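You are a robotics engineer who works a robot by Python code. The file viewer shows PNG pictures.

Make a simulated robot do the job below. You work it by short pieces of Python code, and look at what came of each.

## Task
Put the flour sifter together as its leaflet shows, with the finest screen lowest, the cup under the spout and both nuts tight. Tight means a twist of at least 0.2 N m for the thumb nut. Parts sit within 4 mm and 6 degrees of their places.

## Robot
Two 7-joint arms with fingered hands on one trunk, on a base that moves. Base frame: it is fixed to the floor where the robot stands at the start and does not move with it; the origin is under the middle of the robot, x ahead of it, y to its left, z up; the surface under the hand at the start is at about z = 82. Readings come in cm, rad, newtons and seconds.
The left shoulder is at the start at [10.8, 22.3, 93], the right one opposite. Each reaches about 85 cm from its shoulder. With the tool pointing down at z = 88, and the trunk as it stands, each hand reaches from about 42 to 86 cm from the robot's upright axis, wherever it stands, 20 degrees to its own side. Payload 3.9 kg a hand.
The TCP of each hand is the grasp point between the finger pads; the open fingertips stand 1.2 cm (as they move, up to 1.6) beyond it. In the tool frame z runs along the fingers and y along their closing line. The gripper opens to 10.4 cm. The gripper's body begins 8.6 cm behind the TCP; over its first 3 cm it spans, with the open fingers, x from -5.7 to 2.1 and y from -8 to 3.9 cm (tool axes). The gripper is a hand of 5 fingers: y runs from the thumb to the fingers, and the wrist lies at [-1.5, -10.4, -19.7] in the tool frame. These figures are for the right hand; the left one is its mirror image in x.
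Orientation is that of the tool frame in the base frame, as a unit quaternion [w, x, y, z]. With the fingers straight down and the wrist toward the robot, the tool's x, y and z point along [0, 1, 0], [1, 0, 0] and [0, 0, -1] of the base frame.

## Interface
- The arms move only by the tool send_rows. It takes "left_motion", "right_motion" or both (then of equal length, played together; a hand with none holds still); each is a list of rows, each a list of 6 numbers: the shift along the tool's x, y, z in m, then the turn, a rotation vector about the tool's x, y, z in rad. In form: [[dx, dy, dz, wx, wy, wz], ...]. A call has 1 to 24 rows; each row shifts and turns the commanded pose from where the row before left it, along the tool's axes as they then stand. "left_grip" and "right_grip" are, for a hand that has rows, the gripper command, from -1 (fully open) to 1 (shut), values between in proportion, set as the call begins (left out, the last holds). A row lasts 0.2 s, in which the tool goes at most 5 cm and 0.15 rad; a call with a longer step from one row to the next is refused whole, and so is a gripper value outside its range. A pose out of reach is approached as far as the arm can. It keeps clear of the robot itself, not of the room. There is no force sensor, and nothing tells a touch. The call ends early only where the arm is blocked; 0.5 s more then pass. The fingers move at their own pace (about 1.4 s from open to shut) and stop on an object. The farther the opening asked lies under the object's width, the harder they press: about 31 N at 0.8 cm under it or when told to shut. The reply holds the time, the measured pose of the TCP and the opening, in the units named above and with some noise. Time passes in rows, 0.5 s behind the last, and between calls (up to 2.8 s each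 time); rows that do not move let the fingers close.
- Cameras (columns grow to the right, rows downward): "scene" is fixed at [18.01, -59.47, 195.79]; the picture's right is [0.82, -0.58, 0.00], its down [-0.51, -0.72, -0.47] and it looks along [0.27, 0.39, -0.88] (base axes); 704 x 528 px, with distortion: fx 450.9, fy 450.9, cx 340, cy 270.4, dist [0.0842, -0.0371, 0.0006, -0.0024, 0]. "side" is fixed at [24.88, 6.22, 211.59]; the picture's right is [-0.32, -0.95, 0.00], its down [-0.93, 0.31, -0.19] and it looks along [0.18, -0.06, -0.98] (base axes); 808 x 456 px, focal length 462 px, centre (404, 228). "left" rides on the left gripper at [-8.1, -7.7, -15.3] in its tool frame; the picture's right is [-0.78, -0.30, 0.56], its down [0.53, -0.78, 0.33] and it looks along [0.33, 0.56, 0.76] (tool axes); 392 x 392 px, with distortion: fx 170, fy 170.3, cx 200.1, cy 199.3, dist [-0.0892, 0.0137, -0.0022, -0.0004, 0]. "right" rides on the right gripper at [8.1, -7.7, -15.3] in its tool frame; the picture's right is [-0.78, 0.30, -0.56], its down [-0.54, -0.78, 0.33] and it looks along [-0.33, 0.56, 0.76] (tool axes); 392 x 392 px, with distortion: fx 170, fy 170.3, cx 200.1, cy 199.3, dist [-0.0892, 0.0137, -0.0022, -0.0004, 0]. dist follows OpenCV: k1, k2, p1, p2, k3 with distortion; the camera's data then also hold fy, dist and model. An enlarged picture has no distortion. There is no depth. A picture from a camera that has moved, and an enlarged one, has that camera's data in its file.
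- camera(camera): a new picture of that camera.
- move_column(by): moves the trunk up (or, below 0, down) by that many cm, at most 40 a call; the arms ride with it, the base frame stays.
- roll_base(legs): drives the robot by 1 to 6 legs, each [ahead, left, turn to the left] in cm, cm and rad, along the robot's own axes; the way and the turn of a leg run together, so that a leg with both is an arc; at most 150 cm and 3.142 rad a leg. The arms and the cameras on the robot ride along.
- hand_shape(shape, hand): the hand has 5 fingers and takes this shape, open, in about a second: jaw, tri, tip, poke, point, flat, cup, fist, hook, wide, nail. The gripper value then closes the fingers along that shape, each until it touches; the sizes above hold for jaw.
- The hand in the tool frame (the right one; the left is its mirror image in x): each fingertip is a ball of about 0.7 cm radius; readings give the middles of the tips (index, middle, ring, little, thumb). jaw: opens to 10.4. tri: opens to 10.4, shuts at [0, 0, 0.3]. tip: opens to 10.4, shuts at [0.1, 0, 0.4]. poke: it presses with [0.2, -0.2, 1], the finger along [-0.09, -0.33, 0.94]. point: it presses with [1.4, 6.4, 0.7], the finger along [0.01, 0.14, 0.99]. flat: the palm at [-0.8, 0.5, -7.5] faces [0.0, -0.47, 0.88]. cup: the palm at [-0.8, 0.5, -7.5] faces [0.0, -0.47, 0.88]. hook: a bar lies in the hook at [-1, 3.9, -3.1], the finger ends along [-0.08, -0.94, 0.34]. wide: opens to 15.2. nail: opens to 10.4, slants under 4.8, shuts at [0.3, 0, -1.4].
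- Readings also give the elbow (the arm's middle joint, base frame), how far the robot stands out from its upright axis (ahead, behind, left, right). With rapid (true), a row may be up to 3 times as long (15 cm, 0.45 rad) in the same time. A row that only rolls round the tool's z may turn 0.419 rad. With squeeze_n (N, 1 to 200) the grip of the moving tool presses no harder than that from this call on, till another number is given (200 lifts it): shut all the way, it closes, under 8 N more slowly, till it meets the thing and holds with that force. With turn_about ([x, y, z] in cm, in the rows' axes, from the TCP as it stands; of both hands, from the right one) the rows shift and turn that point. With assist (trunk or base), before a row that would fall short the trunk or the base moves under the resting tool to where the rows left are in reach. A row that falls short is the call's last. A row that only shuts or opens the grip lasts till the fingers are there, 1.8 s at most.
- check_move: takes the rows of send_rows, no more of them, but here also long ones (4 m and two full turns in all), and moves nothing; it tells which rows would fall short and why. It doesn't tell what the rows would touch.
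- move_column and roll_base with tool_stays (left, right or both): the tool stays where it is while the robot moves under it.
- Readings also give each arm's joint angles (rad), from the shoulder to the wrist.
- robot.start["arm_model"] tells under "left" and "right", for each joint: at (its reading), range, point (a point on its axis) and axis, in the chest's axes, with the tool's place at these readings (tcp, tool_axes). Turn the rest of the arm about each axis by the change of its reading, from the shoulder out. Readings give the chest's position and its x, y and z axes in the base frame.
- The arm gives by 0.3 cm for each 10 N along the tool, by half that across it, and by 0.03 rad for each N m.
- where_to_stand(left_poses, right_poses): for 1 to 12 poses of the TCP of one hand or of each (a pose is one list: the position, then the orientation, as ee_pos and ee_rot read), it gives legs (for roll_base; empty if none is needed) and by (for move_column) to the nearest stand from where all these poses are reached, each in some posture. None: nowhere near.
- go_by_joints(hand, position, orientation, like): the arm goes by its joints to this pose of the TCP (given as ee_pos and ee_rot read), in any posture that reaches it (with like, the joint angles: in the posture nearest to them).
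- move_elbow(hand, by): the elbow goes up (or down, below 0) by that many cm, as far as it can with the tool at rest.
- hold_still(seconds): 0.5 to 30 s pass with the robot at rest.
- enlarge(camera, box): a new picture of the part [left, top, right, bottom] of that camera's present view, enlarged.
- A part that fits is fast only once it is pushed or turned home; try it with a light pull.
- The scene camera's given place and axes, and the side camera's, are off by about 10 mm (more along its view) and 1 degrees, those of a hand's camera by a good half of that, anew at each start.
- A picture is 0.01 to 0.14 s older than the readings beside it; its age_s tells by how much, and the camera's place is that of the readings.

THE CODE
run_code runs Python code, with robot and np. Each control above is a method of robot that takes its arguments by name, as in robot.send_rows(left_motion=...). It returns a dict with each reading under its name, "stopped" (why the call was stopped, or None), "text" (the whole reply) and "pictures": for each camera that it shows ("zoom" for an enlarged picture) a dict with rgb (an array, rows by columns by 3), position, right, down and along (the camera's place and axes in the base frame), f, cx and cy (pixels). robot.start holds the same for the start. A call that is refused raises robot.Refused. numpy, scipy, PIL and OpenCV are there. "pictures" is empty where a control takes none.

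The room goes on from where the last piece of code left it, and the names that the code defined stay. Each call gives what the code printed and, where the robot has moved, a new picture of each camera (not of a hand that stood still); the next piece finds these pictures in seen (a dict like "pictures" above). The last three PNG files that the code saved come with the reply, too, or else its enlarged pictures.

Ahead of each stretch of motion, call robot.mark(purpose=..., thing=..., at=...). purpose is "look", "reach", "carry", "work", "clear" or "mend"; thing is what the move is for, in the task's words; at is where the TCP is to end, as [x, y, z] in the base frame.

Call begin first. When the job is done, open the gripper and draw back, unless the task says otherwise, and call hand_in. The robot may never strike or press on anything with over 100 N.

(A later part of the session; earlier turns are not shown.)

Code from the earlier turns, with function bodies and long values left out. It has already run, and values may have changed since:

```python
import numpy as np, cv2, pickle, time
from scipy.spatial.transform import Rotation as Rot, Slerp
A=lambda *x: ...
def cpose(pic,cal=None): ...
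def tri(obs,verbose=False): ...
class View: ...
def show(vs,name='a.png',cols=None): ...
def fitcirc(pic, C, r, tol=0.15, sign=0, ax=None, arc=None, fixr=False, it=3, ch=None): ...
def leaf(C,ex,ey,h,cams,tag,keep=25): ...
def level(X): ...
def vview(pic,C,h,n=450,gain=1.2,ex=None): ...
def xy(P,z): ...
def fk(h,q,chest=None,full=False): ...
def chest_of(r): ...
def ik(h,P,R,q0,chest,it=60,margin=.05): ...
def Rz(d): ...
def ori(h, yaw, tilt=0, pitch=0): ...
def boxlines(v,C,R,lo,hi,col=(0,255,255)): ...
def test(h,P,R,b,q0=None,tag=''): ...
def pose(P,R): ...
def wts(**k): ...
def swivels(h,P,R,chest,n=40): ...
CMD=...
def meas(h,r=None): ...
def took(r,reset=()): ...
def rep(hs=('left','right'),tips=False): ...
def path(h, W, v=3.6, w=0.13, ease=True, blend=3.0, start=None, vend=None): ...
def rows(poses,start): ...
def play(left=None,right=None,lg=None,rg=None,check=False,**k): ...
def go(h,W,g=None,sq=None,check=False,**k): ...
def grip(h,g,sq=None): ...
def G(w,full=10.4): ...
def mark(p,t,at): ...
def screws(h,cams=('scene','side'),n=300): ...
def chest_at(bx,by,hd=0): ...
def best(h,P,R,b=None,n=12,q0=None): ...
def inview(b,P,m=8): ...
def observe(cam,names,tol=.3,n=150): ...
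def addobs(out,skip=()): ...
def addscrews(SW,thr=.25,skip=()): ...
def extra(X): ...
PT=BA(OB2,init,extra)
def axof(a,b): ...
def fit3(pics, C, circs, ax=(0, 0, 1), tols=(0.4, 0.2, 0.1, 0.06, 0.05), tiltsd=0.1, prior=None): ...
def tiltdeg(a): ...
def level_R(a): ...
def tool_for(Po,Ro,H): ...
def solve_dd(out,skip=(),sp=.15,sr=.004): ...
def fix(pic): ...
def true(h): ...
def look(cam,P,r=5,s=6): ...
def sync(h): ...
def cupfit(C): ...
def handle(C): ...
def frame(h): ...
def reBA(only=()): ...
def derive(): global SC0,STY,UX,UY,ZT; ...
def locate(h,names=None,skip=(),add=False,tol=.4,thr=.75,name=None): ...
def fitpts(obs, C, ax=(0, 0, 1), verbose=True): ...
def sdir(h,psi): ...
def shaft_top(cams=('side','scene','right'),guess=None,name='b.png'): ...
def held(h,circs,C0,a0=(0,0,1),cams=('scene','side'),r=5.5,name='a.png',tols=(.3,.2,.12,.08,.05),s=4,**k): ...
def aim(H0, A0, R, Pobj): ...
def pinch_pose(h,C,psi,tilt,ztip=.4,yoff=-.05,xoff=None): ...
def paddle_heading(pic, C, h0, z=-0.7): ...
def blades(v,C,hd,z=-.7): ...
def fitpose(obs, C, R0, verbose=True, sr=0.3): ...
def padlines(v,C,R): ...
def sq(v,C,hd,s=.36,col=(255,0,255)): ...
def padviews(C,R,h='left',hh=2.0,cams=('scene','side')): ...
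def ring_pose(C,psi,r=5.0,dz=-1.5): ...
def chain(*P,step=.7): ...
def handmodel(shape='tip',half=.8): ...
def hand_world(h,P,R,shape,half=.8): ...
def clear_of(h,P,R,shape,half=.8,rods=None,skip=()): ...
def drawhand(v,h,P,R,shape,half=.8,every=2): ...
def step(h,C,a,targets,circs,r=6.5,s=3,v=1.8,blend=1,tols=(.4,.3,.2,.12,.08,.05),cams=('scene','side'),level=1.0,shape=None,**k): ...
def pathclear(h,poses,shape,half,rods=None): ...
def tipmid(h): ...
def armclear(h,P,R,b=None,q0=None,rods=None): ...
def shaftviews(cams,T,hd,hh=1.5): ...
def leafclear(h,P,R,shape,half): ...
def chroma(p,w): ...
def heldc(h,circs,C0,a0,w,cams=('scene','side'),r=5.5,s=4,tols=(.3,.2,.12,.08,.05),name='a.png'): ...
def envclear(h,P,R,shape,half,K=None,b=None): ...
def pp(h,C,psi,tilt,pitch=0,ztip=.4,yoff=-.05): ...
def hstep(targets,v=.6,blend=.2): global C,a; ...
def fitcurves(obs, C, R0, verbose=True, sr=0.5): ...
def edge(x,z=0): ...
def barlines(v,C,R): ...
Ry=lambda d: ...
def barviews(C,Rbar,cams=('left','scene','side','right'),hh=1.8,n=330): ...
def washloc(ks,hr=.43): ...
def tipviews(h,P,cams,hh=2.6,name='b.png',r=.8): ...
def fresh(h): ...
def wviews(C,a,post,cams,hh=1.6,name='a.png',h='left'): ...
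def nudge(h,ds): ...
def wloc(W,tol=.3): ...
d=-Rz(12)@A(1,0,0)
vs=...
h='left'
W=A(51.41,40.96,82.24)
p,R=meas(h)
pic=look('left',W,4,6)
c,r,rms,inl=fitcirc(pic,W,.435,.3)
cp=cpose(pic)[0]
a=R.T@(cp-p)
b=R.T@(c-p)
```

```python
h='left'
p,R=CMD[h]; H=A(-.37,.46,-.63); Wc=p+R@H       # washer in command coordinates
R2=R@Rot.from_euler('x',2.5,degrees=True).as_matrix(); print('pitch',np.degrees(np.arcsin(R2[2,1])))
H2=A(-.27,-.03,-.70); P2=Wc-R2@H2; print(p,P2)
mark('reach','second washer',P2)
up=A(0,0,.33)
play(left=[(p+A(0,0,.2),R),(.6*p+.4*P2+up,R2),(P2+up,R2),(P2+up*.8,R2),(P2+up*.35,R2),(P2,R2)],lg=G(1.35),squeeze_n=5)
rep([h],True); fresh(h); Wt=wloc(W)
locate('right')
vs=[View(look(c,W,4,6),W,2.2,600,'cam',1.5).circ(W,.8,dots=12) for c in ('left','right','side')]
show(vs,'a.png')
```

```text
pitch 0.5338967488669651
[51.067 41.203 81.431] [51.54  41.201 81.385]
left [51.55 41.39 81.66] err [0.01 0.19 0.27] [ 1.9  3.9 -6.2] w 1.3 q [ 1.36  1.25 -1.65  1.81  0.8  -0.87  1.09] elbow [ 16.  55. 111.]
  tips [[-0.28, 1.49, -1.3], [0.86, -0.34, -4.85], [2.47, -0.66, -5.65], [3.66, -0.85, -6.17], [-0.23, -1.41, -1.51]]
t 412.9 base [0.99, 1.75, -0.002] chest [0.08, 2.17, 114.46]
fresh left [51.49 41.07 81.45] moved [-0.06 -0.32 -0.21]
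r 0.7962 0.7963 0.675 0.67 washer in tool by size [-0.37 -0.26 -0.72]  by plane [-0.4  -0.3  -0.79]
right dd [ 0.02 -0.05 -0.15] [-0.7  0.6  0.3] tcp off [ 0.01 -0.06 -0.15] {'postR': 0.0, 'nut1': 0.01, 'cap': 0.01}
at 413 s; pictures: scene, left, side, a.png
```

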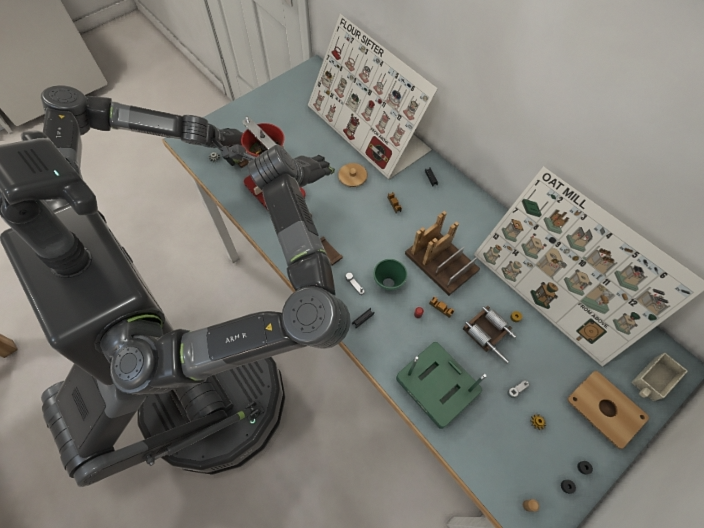

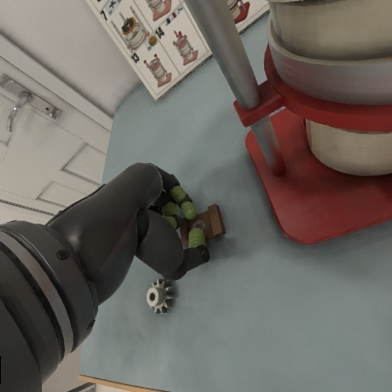

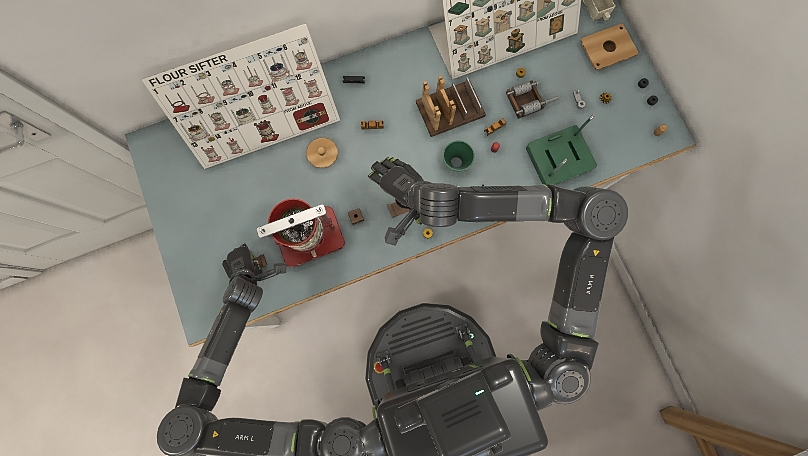

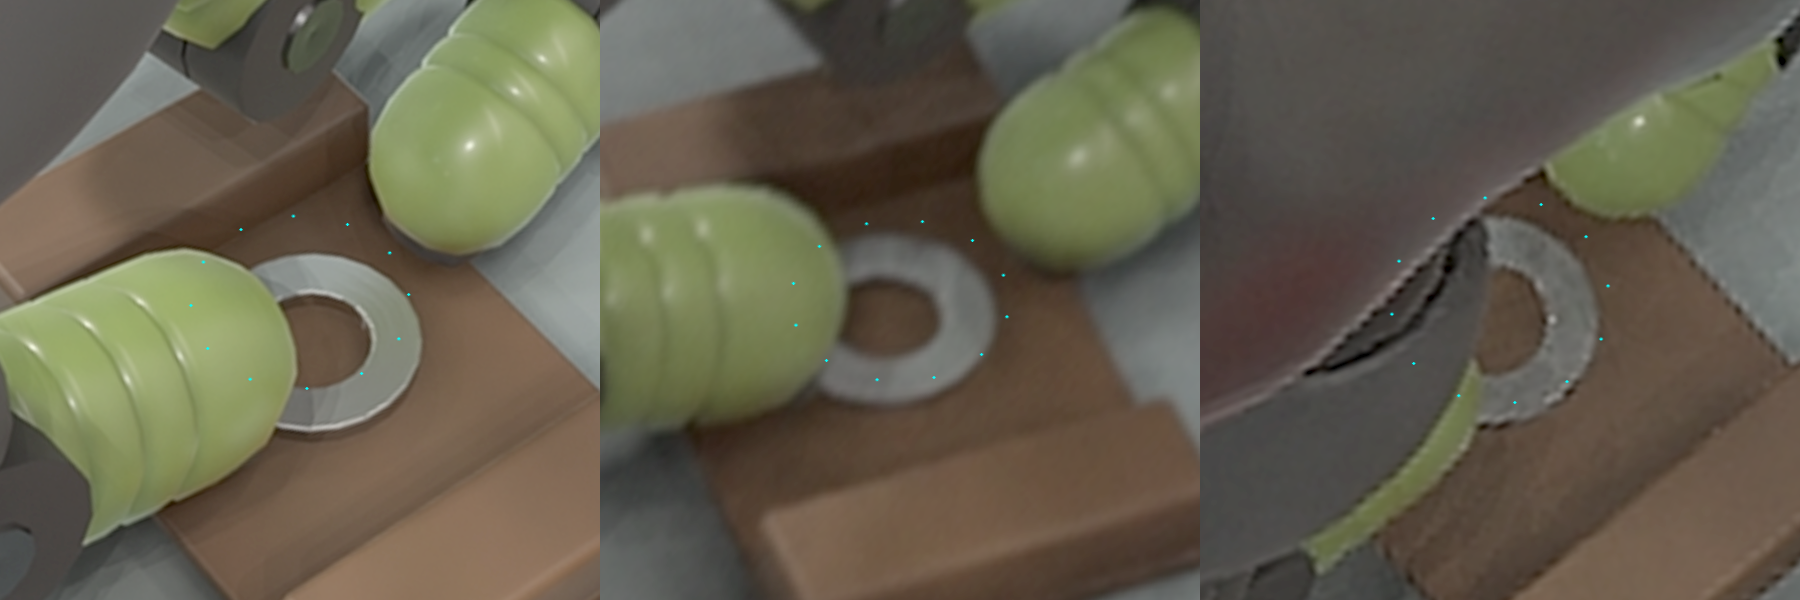

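```python
h='left'
p,R=CMD[h]
dv=R@A(-.08,-.27,0); dv[2]=0
play(left=[(p+A(0,0,.22)+dv*.2,R),(p+A(0,0,.22)+dv,R),(p+dv+A(0,0,.08),R),(p+dv+A(0,0,-.05),R)])
rep([h],True); fresh(h)
for c in ('side',):
    pic=look(c,W,4,6); cc=fitcirc(pic,A(51.28,40.92,82.24),.8,.15); print(c,cc)
W=A(cc[0]); W[1]-=.02
def wloc2(W):
    pic=look('left',W,4,6); pic.pop('dd',None); p,R=meas('left'); cp=cpose(pic)[0]
    best=None
    for dx in (-.25,0,.25):
        for dy in (-.25,0,.25):
            c,r,rms,inl=fitcirc(pic,W+A(dx,dy,0),.8,.15)
            if abs(r-.8)<.03 and (best is None or inl>best[3]): best=(c,r,rms,inl)
    c,r,rms,inl=best; a=R.T@(cp-p); b=R.T@(c-p)
    print('r',r,inl,'by size',a+(b-a)*.8/r,'at z -.65',a+(b-a)*(-.65-a[2])/(b[2]-a[2]))
wloc2(W)
locate('right')
vs=[View(look(c,W,4,6),W,2.2,600,'cam',1.5).circ(W,.8,dots=12) for c in ('left','right','side')]
show(vs,'a.png')
```

```text
left [51.28 41.22 81.46] err [-0.01  0.15  0.12] [ 1.9  3.9 -4.7] w 1.3 q [ 1.36  1.25 -1.64  1.82  0.79 -0.88  1.1 ] elbow [ 16.  55. 111.]
  tips [[-0.26, 1.3, -1.39], [0.86, -0.34, -4.85], [2.47, -0.66, -5.65], [3.66, -0.85, -6.17], [-0.26, -1.53, -1.52]]
t 414.0 base [0.99, 1.75, -0.002] chest [0.08, 2.18, 114.46]
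fresh left [51.2  41.   81.38] moved [-0.08 -0.22 -0.08]
side (array([51.156, 40.86 , 82.24 ]), np.float64(0.784218486006332), 0.011289743354884708, 0.5583333333333333)
r 0.7964563289846985 0.7333333333333333 by size [-0.275 -0.036 -0.792] at z -.65 [-0.2    0.041 -0.65 ]
right dd [ 0.02 -0.06 -0.16] [-0.8  0.6  0.2] tcp off [ 0.01 -0.07 -0.16] {'postR': 0.0, 'nut1': 0.01, 'cap': 0.01}
at 414 s; pictures: scene, side, a.png
```

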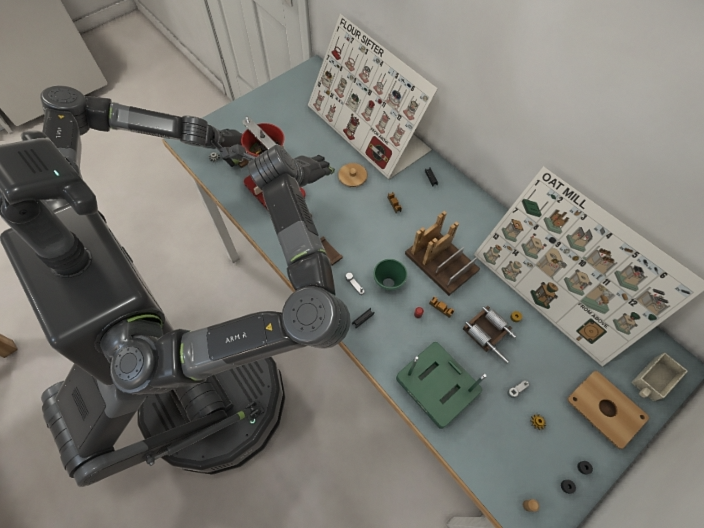

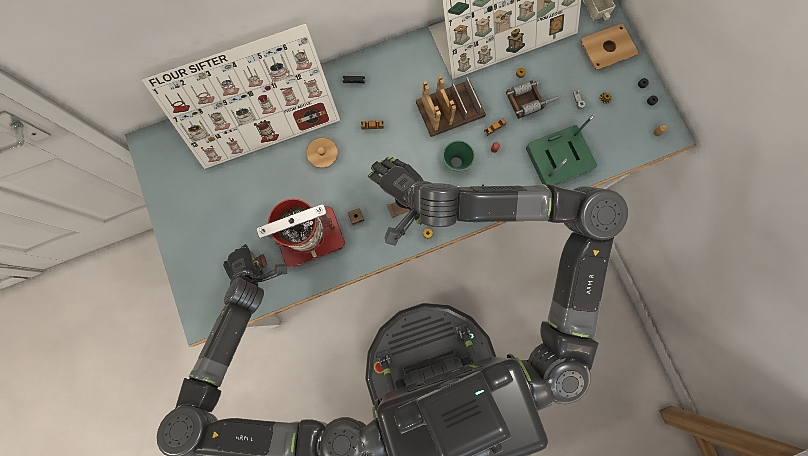

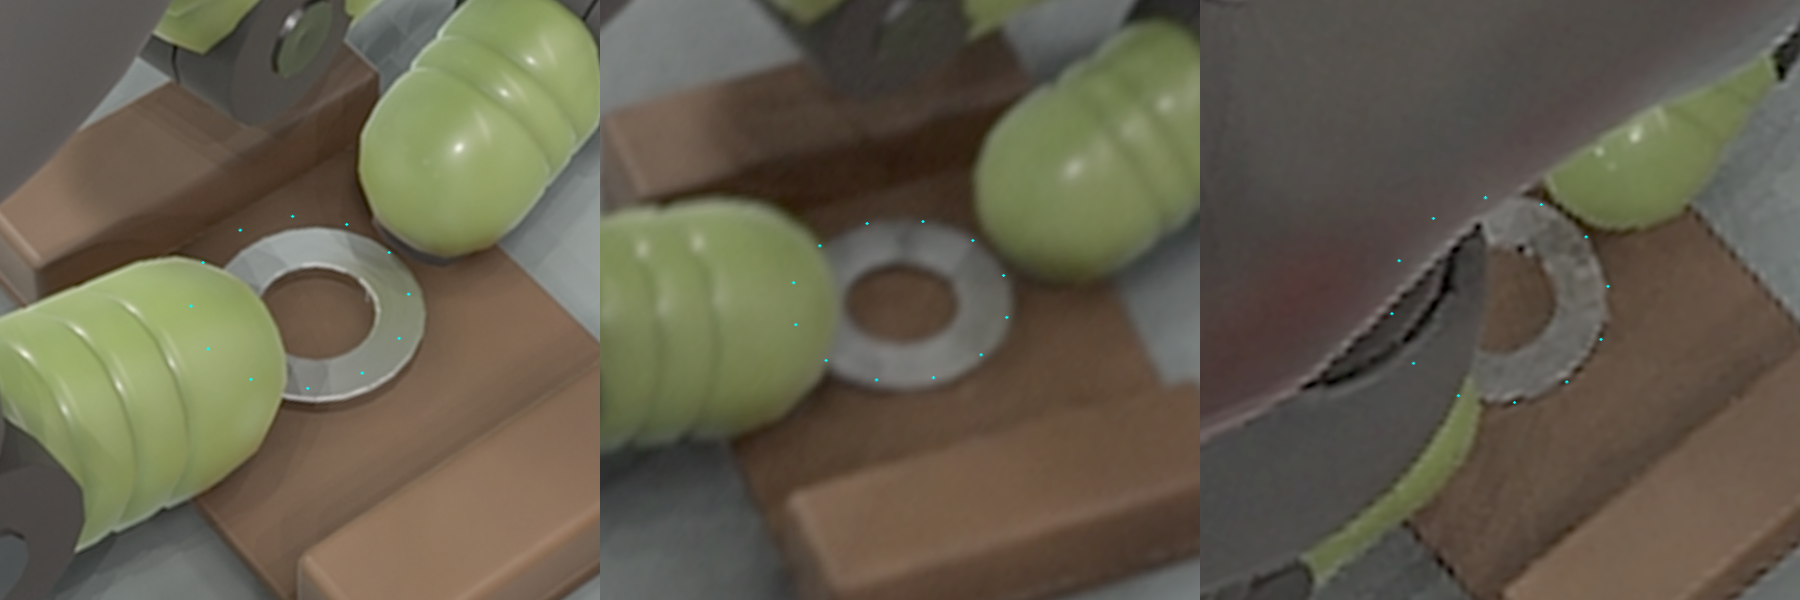

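```python
h='left'
mark('reach','second washer',CMD[h][0])
grip(h,1,5); rep([h],True); fresh(h); wloc2(W)
vs=[View(look(c,W,4,6),W,2.2,600,'cam',1.5) for c in ('left','right','side')]
show(vs,'a.png')
```

```text
left [51.32 41.23 81.44] err [0.03 0.16 0.1 ] [ 1.9  3.9 -4.7] w 1.03 q [ 1.36  1.25 -1.64  1.82  0.79 -0.88  1.1 ] elbow [ 16.  55. 111.]
  tips [[-0.29, 1.16, -1.39], [0.8, -0.36, -4.96], [2.58, -0.69, -5.76], [3.58, -0.74, -6.29], [-0.26, -1.29, -1.51]]
t 414.8 base [0.99, 1.75, -0.002] chest [0.09, 2.17, 114.46]
fresh left [51.24 41.01 81.36] moved [-0.08 -0.22 -0.08]
r 0.7956560754984466 0.5916666666666667 by size [-0.356 -0.054 -0.804] at z -.65 [-0.276  0.029 -0.65 ]
at 415 s; pictures: scene, side, a.png
```

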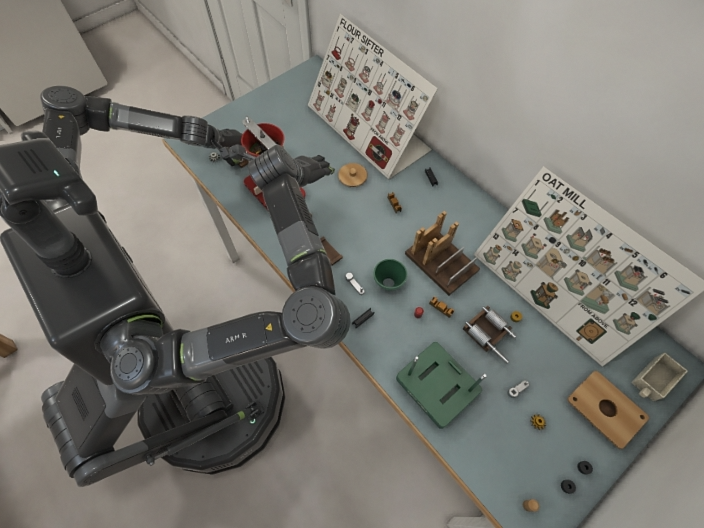

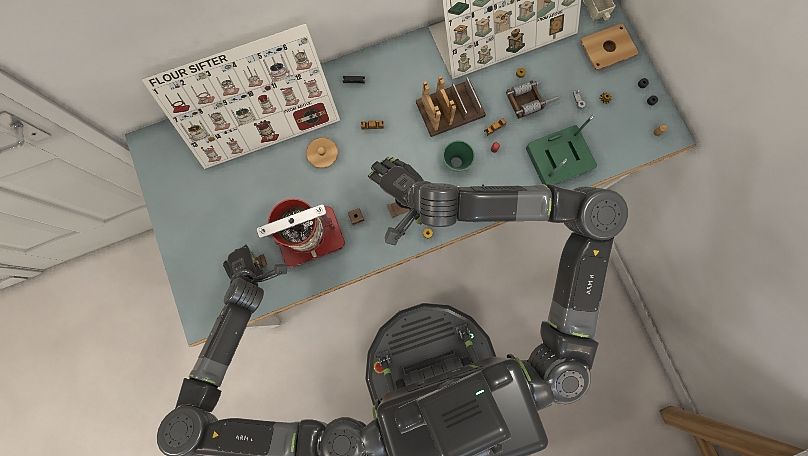

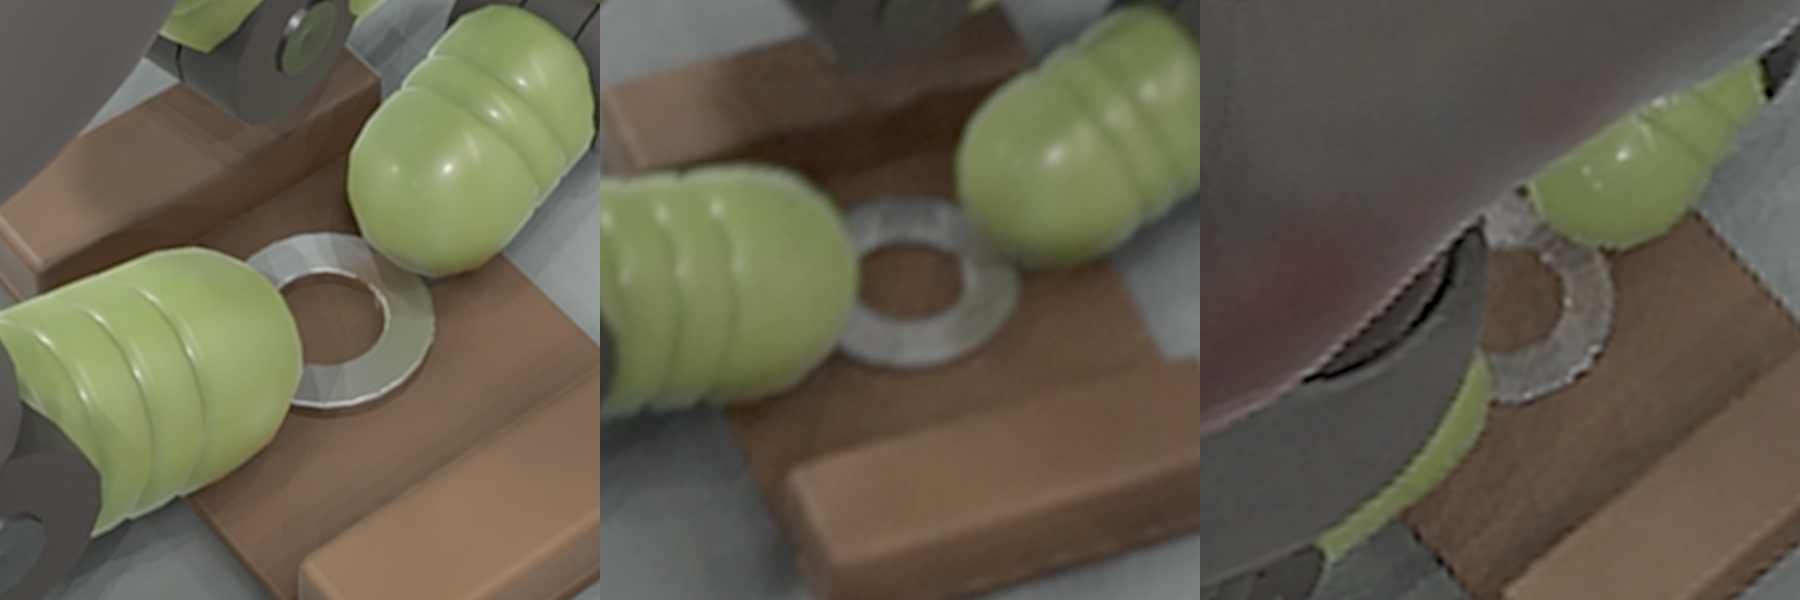

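```python
h='left'
p,R=CMD[h]
mark('carry','second washer',PT['postL']+A(0,0,.9))
play(left=[(p+A(0,0,z),R) for z in (.3,.9,1.7,2.4)]); rep([h],True); fresh(h)
W2=W+A(0,0,2.4)
vs=[View(look(c,W2,4,6),W2,2.2,600,'cam',1.5) for c in ('left','right','side')]
show(vs,'a.png')
```

```text
left [51.08 41.2  83.76] err [-0.21  0.13  0.02] [ 0.3  5.1 -3.4] w 0.92 q [ 1.39  1.28 -1.62  1.85  0.84 -0.92  1.06] elbow [ 15.  55. 111.]
  tips [[-0.44, 1.14, -1.31], [0.75, -0.22, -5.67], [2.55, -0.6, -6.39], [3.59, -0.56, -6.9], [-0.26, -1.29, -1.51]]
t 416.3 base [0.99, 1.75, -0.002] chest [0.1, 2.19, 114.46]
fresh left [51.2  40.98 83.67] moved [ 0.12 -0.22 -0.09]
at 416 s; pictures: scene, left, side, a.png
```

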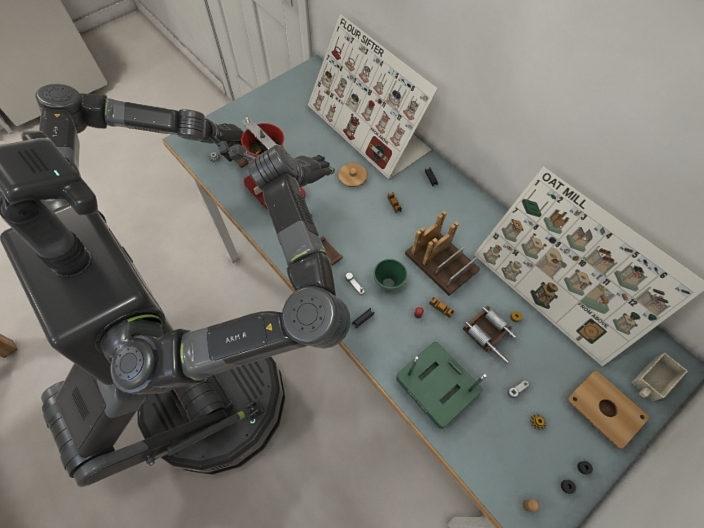

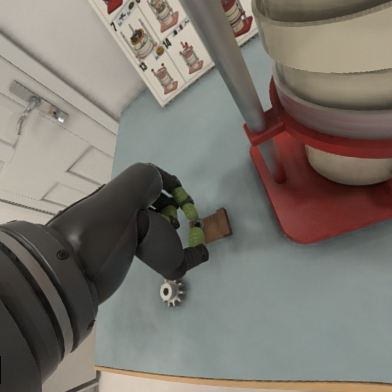

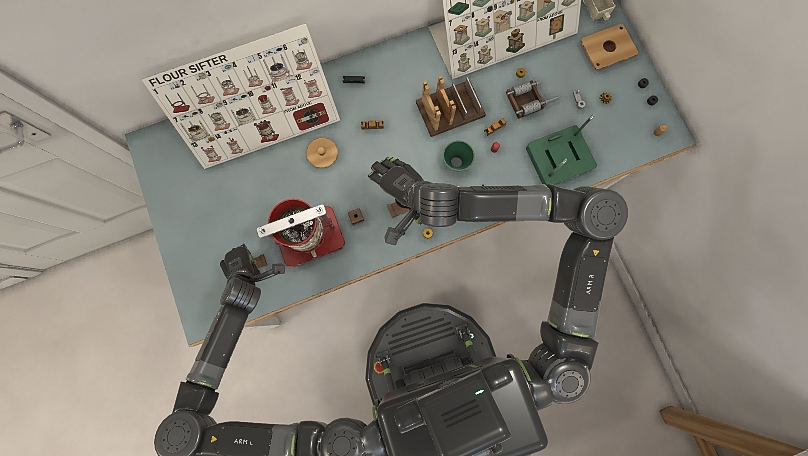

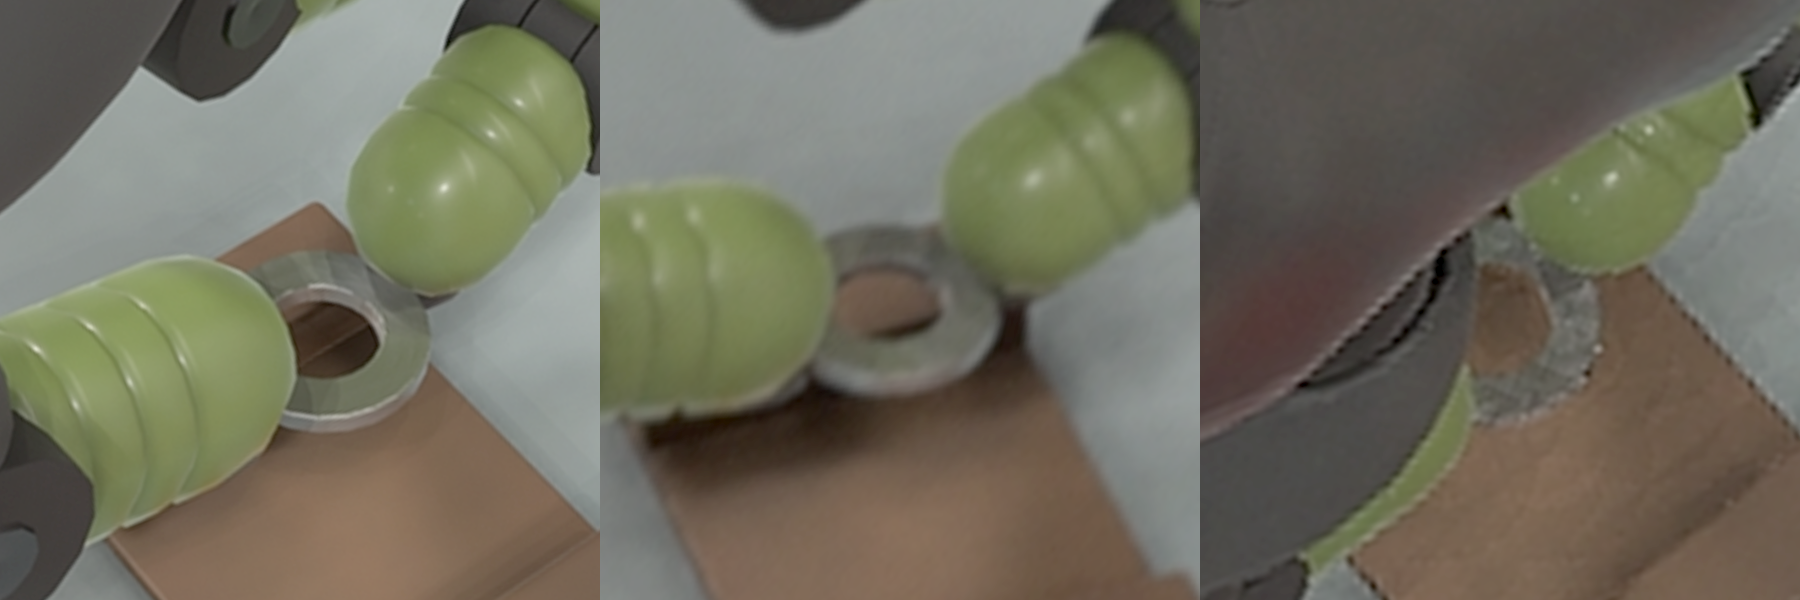

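```python
h='left'
locate('right')
p,R=meas(h)
pl=look('left',W2,4,6); pl.pop('dd',None); pr=look('right',W2,4,6); ps=look('side',W2,4,6)
Cg=p+R@A(-.36,-.03,-.72)
C,a,q=fit3([pl],Cg,[(0,.8),(0,.435)],tols=(.15,.1,.06,.05),tiltsd=.5,prior=.1); print(R.T@(C-p),tiltdeg(a),q)
C1,a1,q=fit3([pr,ps],W2,[(0,.8),(0,.435)],tols=(.2,.1,.06,.05),tiltsd=.5); print(C1,tiltdeg(a1),q)
vs=[View(pl,C,1.4,500,'cam',1.5).circ(C,.8,ax=a,dots=16).circ(C,.435,ax=a,dots=10)]+[View(x,C1,1.4,500,'cam',1.5).circ(C1,.8,ax=a1,dots=16).circ(C1,.435,ax=a1,dots=10) for x in (pr,ps)]
show(vs,'a.png')
H0=A(-.36,-.03,-.72)
Rg=ori(h,-22,0,0); Pg=PT['postL']+A(0,0,1.0)-Rg@H0
CMD[h]=meas(h); p,R=CMD[h]
WP=[(A(50.5,41,92),R),(A(50.5,40,104),ori(h,0)),(A(51.5,37,109),ori(h,-15)),(Pg+A(0,.3,1.8),Rg),(Pg,Rg)]
print(go(h,WP,check=True,v=3))
print(clear_of(h,Pg-A(0,0,2.5),Rg,'nail',1.2))
```

```text
right dd [ 0.03 -0.06 -0.15] [-0.7  0.5  0. ] tcp off [ 0.02 -0.07 -0.15] {'postR': 0.0, 'nut1': 0.01, 'cap': 0.01}
[-0.34  -0.051 -0.757] [6.48 0.18] [0.57, 0.57]
[51.045 40.701 84.705] [ -7.1  -45.11] [0.31, 0.59, 0.49, 0.62]
every row is in reach
left fingertips at the last pose, as now bent (base frame): [[54.4, 31.1, 108.1], [53.6, 32.8, 112.5], [53.9, 34.4, 113.2], [54.3, 35.5, 113.7], [52.3, 32.2, 108.3]]
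{'shaft': (4.9, 'index'), 'postL': (-0.0, 'index'), 'postR': (11.4, 'index')}
at 416 s; pictures: scene, side, a.png
```

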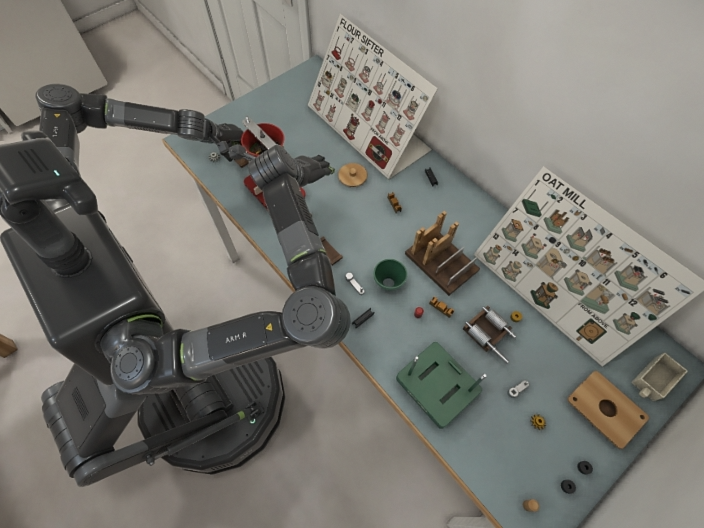

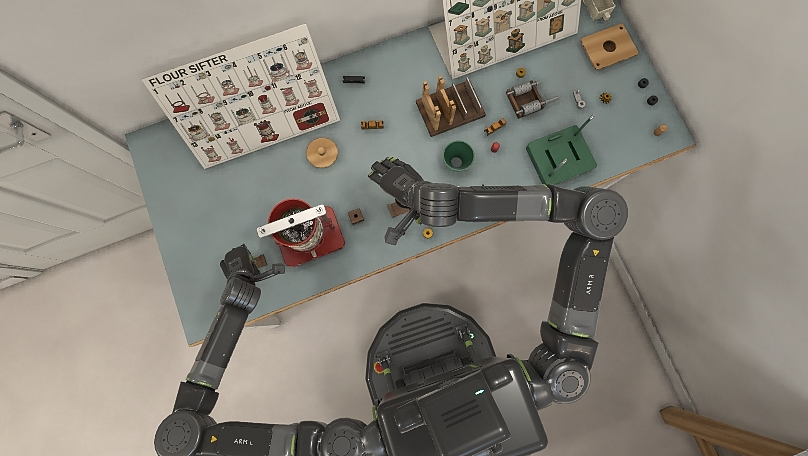

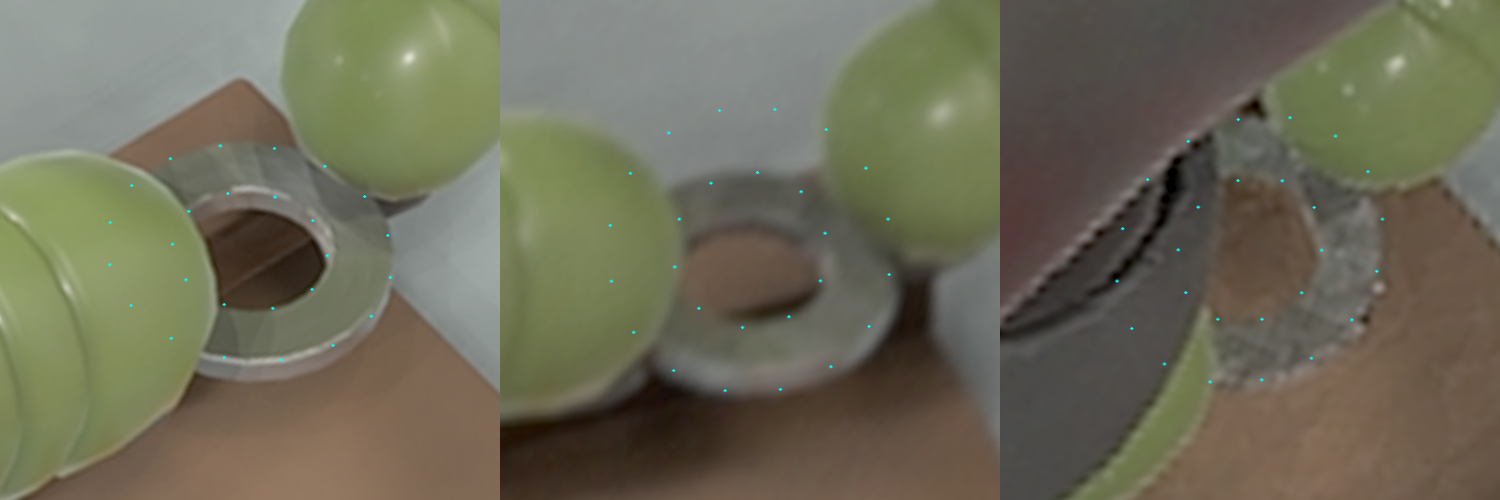

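```python
h='left'
H0=A(-.34,-.05,-.75)
Rg=ori(h,-22,0,3); Pg=PT['postL']+A(0,0,1.0)-Rg@H0
WP=[(A(50.5,41,92),R),(A(50.5,40,104),ori(h,0)),(A(51.5,37,109),ori(h,-15,0,2)),(Pg+A(0,.3,1.8),Rg),(Pg,Rg)]
mark('carry','second washer',Pg-A(0,0,2))
go(h,WP,v=2.8); rep([h],True); fresh(h)
locate('right')
p,R=true(h); C=p+R@H0; print(C)
vs=wviews(C,A(0,0,1),PT['postL'],('left','right','side','scene'),1.7)
show(vs,'a.png',2)
```

```text
left [ 53.6   31.84 106.85] err [0.03 0.19 0.24] [-2.4 -4.7  6.9] w 0.92 q [ 1.8   1.14 -1.4   1.77  1.51 -1.19  0.29] elbow [ 19.  53. 117.]
  tips [[-0.31, 1.1, -1.49], [0.75, -0.22, -5.67], [2.59, -0.49, -6.41], [3.59, -0.56, -6.9], [-0.33, -1.39, -1.5]]
t 419.7 base [0.99, 1.75, -0.002] chest [0.15, 2.23, 114.26]
fresh left [ 53.56  31.78 106.65] moved [-0.04 -0.06 -0.2 ]
right dd [-0.02 -0.02 -0.08] [ 0.4  1.4 -0.3] tcp off [-0.04 -0.01 -0.09] {'postR': 0.01, 'nut1': 0.0, 'cap': 0.0}
[ 53.356  31.502 107.394]
at 420 s; pictures: scene, left, side, a.png
```

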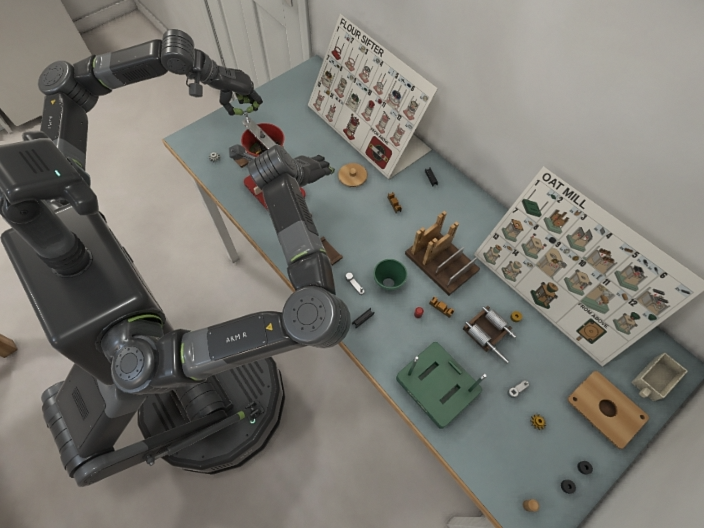

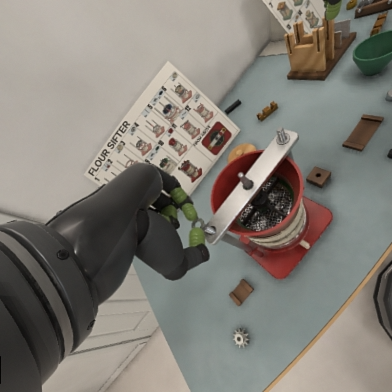

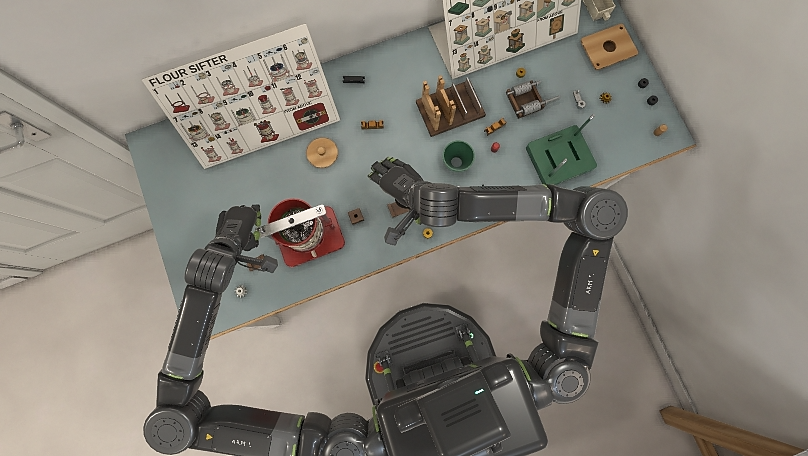

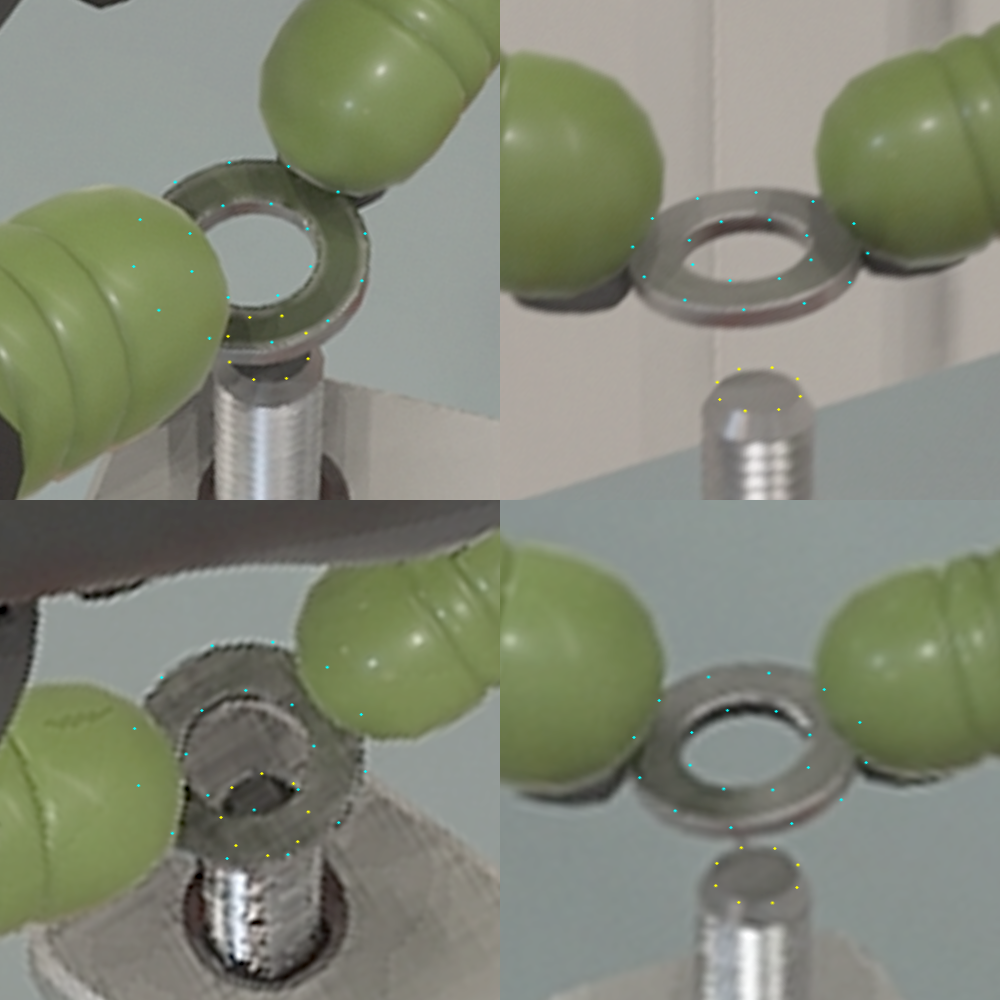

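```python
vl,vr,vsd,vsc=vs
Cw,aw=fitpts([(vr,[(133,258),(360,245),(250,189),(245,311)],0,.8),(vr,[(183,258),(312,245),(247,217),(248,283)],0,.435),
 (vsc,[(137,250),(255,162),(240,320)],0,.8),(vsc,[(180,250),(313,235),(250,198),(245,289)],0,.435),
 (vsd,[(240,146),(364,255),(147,205)],0,.8),(vsd,[(240,194),(313,250),(180,255),(245,315)],0,.435)],C)
C2,a2,q=fit3([vr.pic,vsc.pic,vsd.pic],Cw,[(0,.8),(0,.435)],ax=aw,tols=(.06,.05,.04),tiltsd=.5); print(C2,tiltdeg(a2),q)
for v in (vr,vsc,vsd): print(fitcirc(v.pic,PT['postL'],.3,.06))
print(tri([vr.obs((257,390)),vsc.obs((255,375))],True))
vs2=wviews(Cw,aw,PT['postL'],('left','right','side','scene'),1.4); show(vs2,'a.png',2)
```

```text
fit [ 53.324  31.486 107.441] [-9.06  3.44] res [-0.01 -0.   -0.02  0.02  0.01  0.02 -0.02  0.03 -0.03  0.04 -0.05  0.03  0.03  0.04 -0.01 -0.04 -0.01 -0.01 -0.01  0.01  0.04  0.01]
[ 53.303  31.491 107.434] [-3.77  1.02] [0.64, 0.86, 0.47, 0.81, 0.6, 0.76]
(array([ 53.333,  31.332, 106.359]), np.float64(0.29343387280147326), 0.010528781297985405, 0.6583333333333333)
(array([ 53.348,  31.392, 106.359]), np.float64(0.2948692477411308), 0.01080677828259024, 0.7583333333333333)
(array([ 53.336,  31.342, 106.359]), np.float64(0.32004235206898235), 0.012440824893706598, 0.6416666666666667)
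tri [ 53.353  31.394 106.339] miss [0.002 0.002]
[ 53.353  31.394 106.339]
at 420 s; pictures: a.png
```

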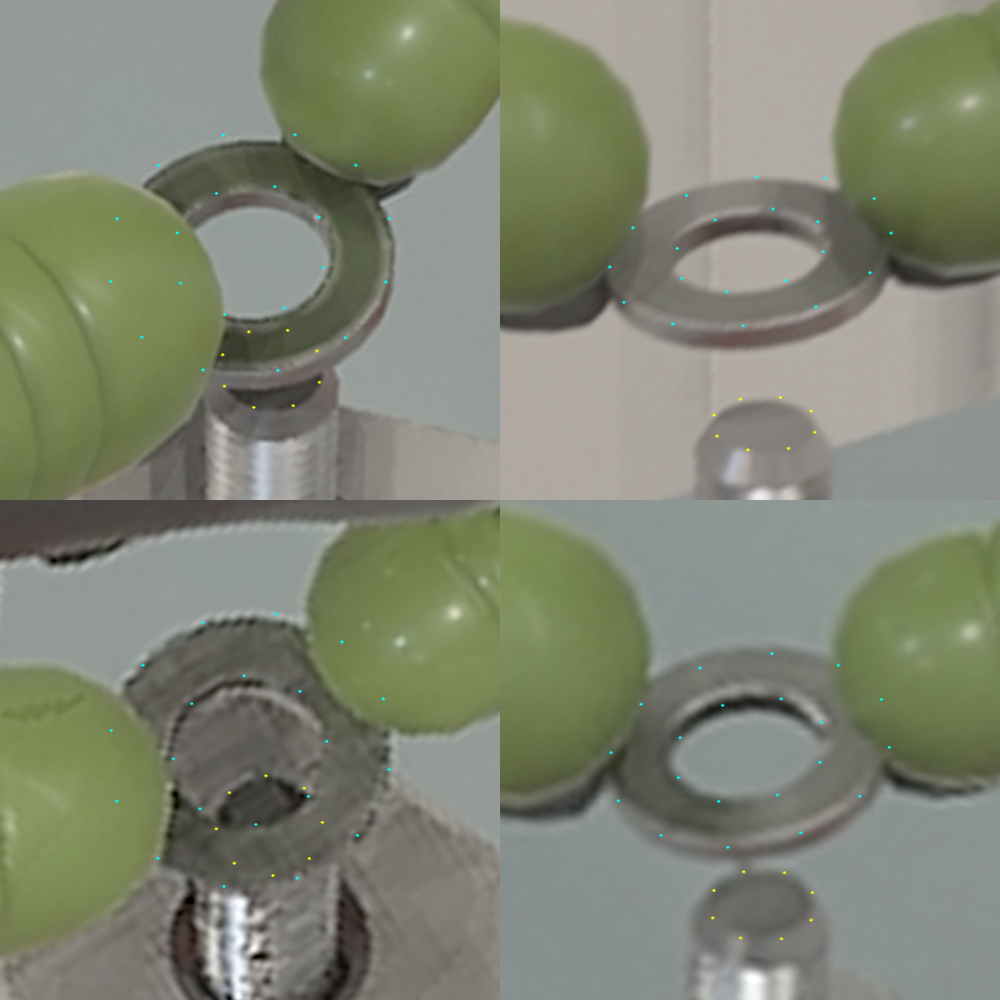

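```python
h='left'
S=A(53.345,31.37,106.35); Cw=A(53.31,31.49,107.44); aw=axof(np.tan(np.radians(-4.5)),np.tan(np.radians(1.5)))
pm,Rm=CMD[h]; p,R=true(h); Hh=R.T@(Cw-p); print(Hh)
M=level_R(aw); R2=M@Rm; P2=pm+Rm@Hh+(S+A(0,0,.45)-Cw)-R2@Hh
sl=Slerp([0,1],Rot.from_matrix([Rm,R2]))
play(left=[(pm+(P2-pm)*k,sl(k).as_matrix()) for k in (.25,.6,.9,1)]); rep([h],True); fresh(h); locate('right')
pics=[look(c,S,2.3,6) for c in ('right','scene','side')]
Cw,aw,q=fit3(pics,S+A(0,0,.45),[(0,.8),(0,.435)],tols=(.15,.1,.06,.05,.04),tiltsd=.1); print(Cw,Cw-S,tiltdeg(aw),q)
vs=wviews(Cw,aw,S,('left','right','side','scene'),1.4); show(vs,'a.png',2)
```

```text
[-0.368 -0.086 -0.798]
left [ 53.62  31.71 106.12] err [0.08 0.16 0.16] [-3.3  1.1  4.1] w 0.92 q [ 1.8   1.09 -1.41  1.71  1.54 -1.27  0.27] elbow [ 20.  53. 117.]
  tips [[-0.33, 1.09, -1.25], [0.75, -0.22, -5.67], [2.59, -0.49, -6.41], [3.59, -0.56, -6.9], [-0.28, -1.27, -1.49]]
t 420.9 base [0.99, 1.75, -0.002] chest [0.17, 2.22, 114.26]
fresh left [ 53.58  31.68 105.95] moved [-0.04 -0.03 -0.17]
right dd [-0.01 -0.02 -0.08] [ 0.4  1.4 -0.5] tcp off [-0.04 -0.02 -0.09] {'postR': 0.0, 'nut1': 0.0, 'cap': 0.0}
[ 53.389  31.396 106.757] [0.044 0.026 0.407] [ 5.44 -2.8 ] [0.63, 0.77, 0.57, 0.67, 0.52, 0.76]
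at 421 s; pictures: scene, left, side, a.png
```

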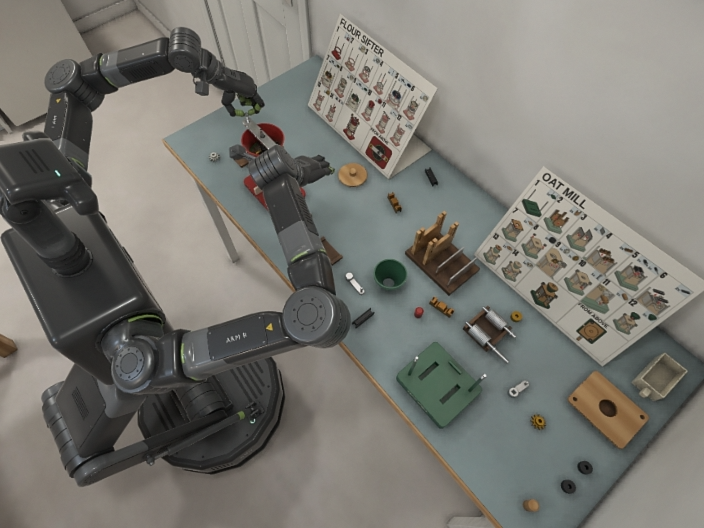

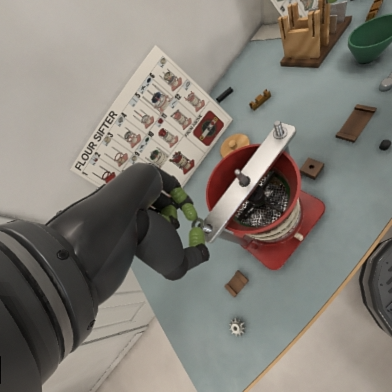

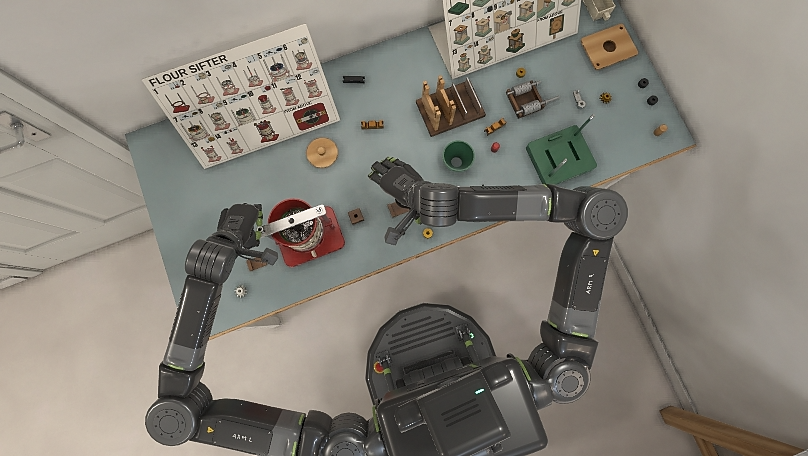

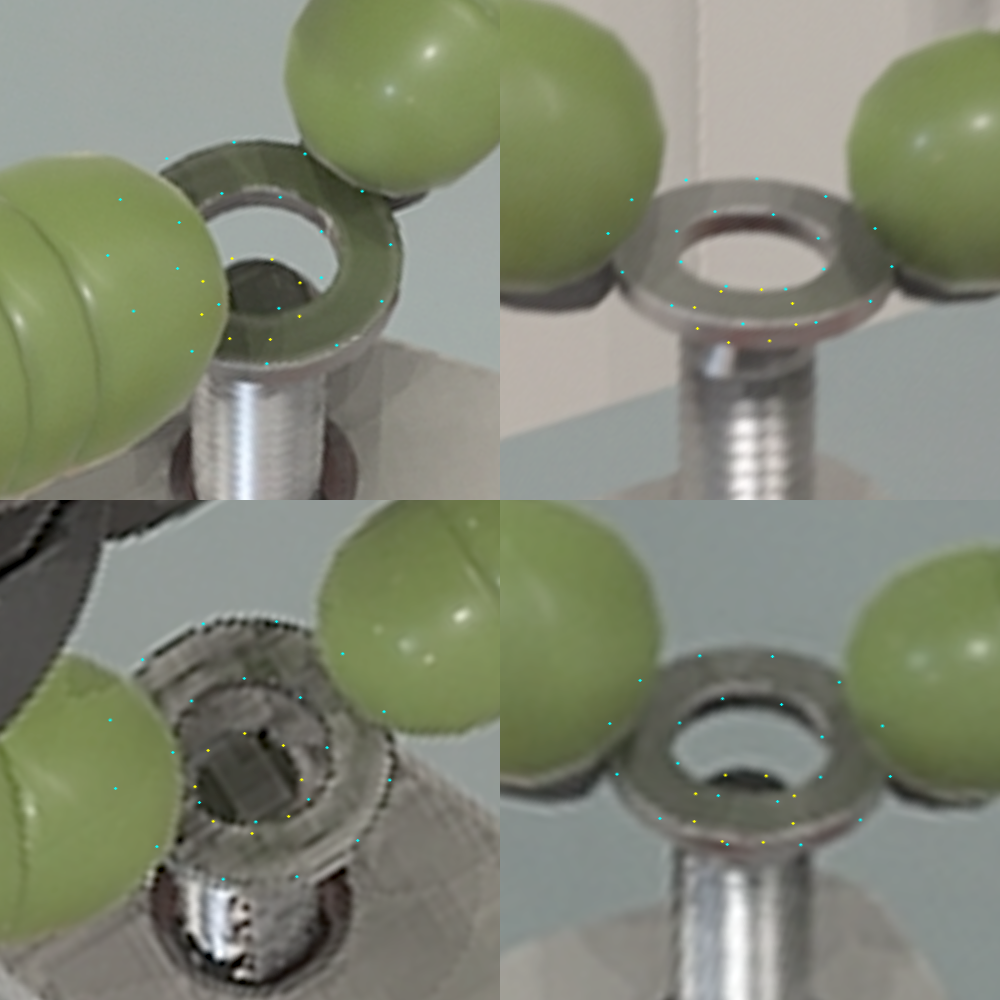

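```python
h='left'
p,R=CMD[h]; o=A(-.03,-.02,0)
play(left=[(p+o+A(0,0,-z),R) for z in (.15,.4,.7,1.05,1.4,1.7,1.9)]); rep([h],True); fresh(h); locate('right')
Cw=S+A(0,0,-1.5)
vs=wviews(Cw,A(0,0,1),S,('left','right','side','scene'),2); show(vs,'a.png',2)
```

```text
left [ 53.62  31.65 104.2 ] err [0.11 0.12 0.14] [-2.1 -0.6  6.8] w 0.92 q [ 1.77  1.11 -1.42  1.74  1.52 -1.23  0.28] elbow [ 20.  53. 116.]
  tips [[-0.33, 1.09, -1.25], [0.75, -0.22, -5.67], [2.59, -0.49, -6.41], [3.59, -0.56, -6.9], [-0.28, -1.27, -1.49]]
t 422.6 base [0.99, 1.75, -0.002] chest [0.16, 2.22, 114.26]
fresh left [ 53.56  31.55 104.22] moved [-0.06 -0.1   0.02]
right dd [-0.04 -0.06 -0.07] [ 1.1  0.9 -0.4] tcp off [-0.05 -0.04 -0.08] {'postL': 0.0, 'postR': 0.01, 'nut1': 0.0, 'cap': 0.0}
at 423 s; pictures: scene, left, side, a.png
```

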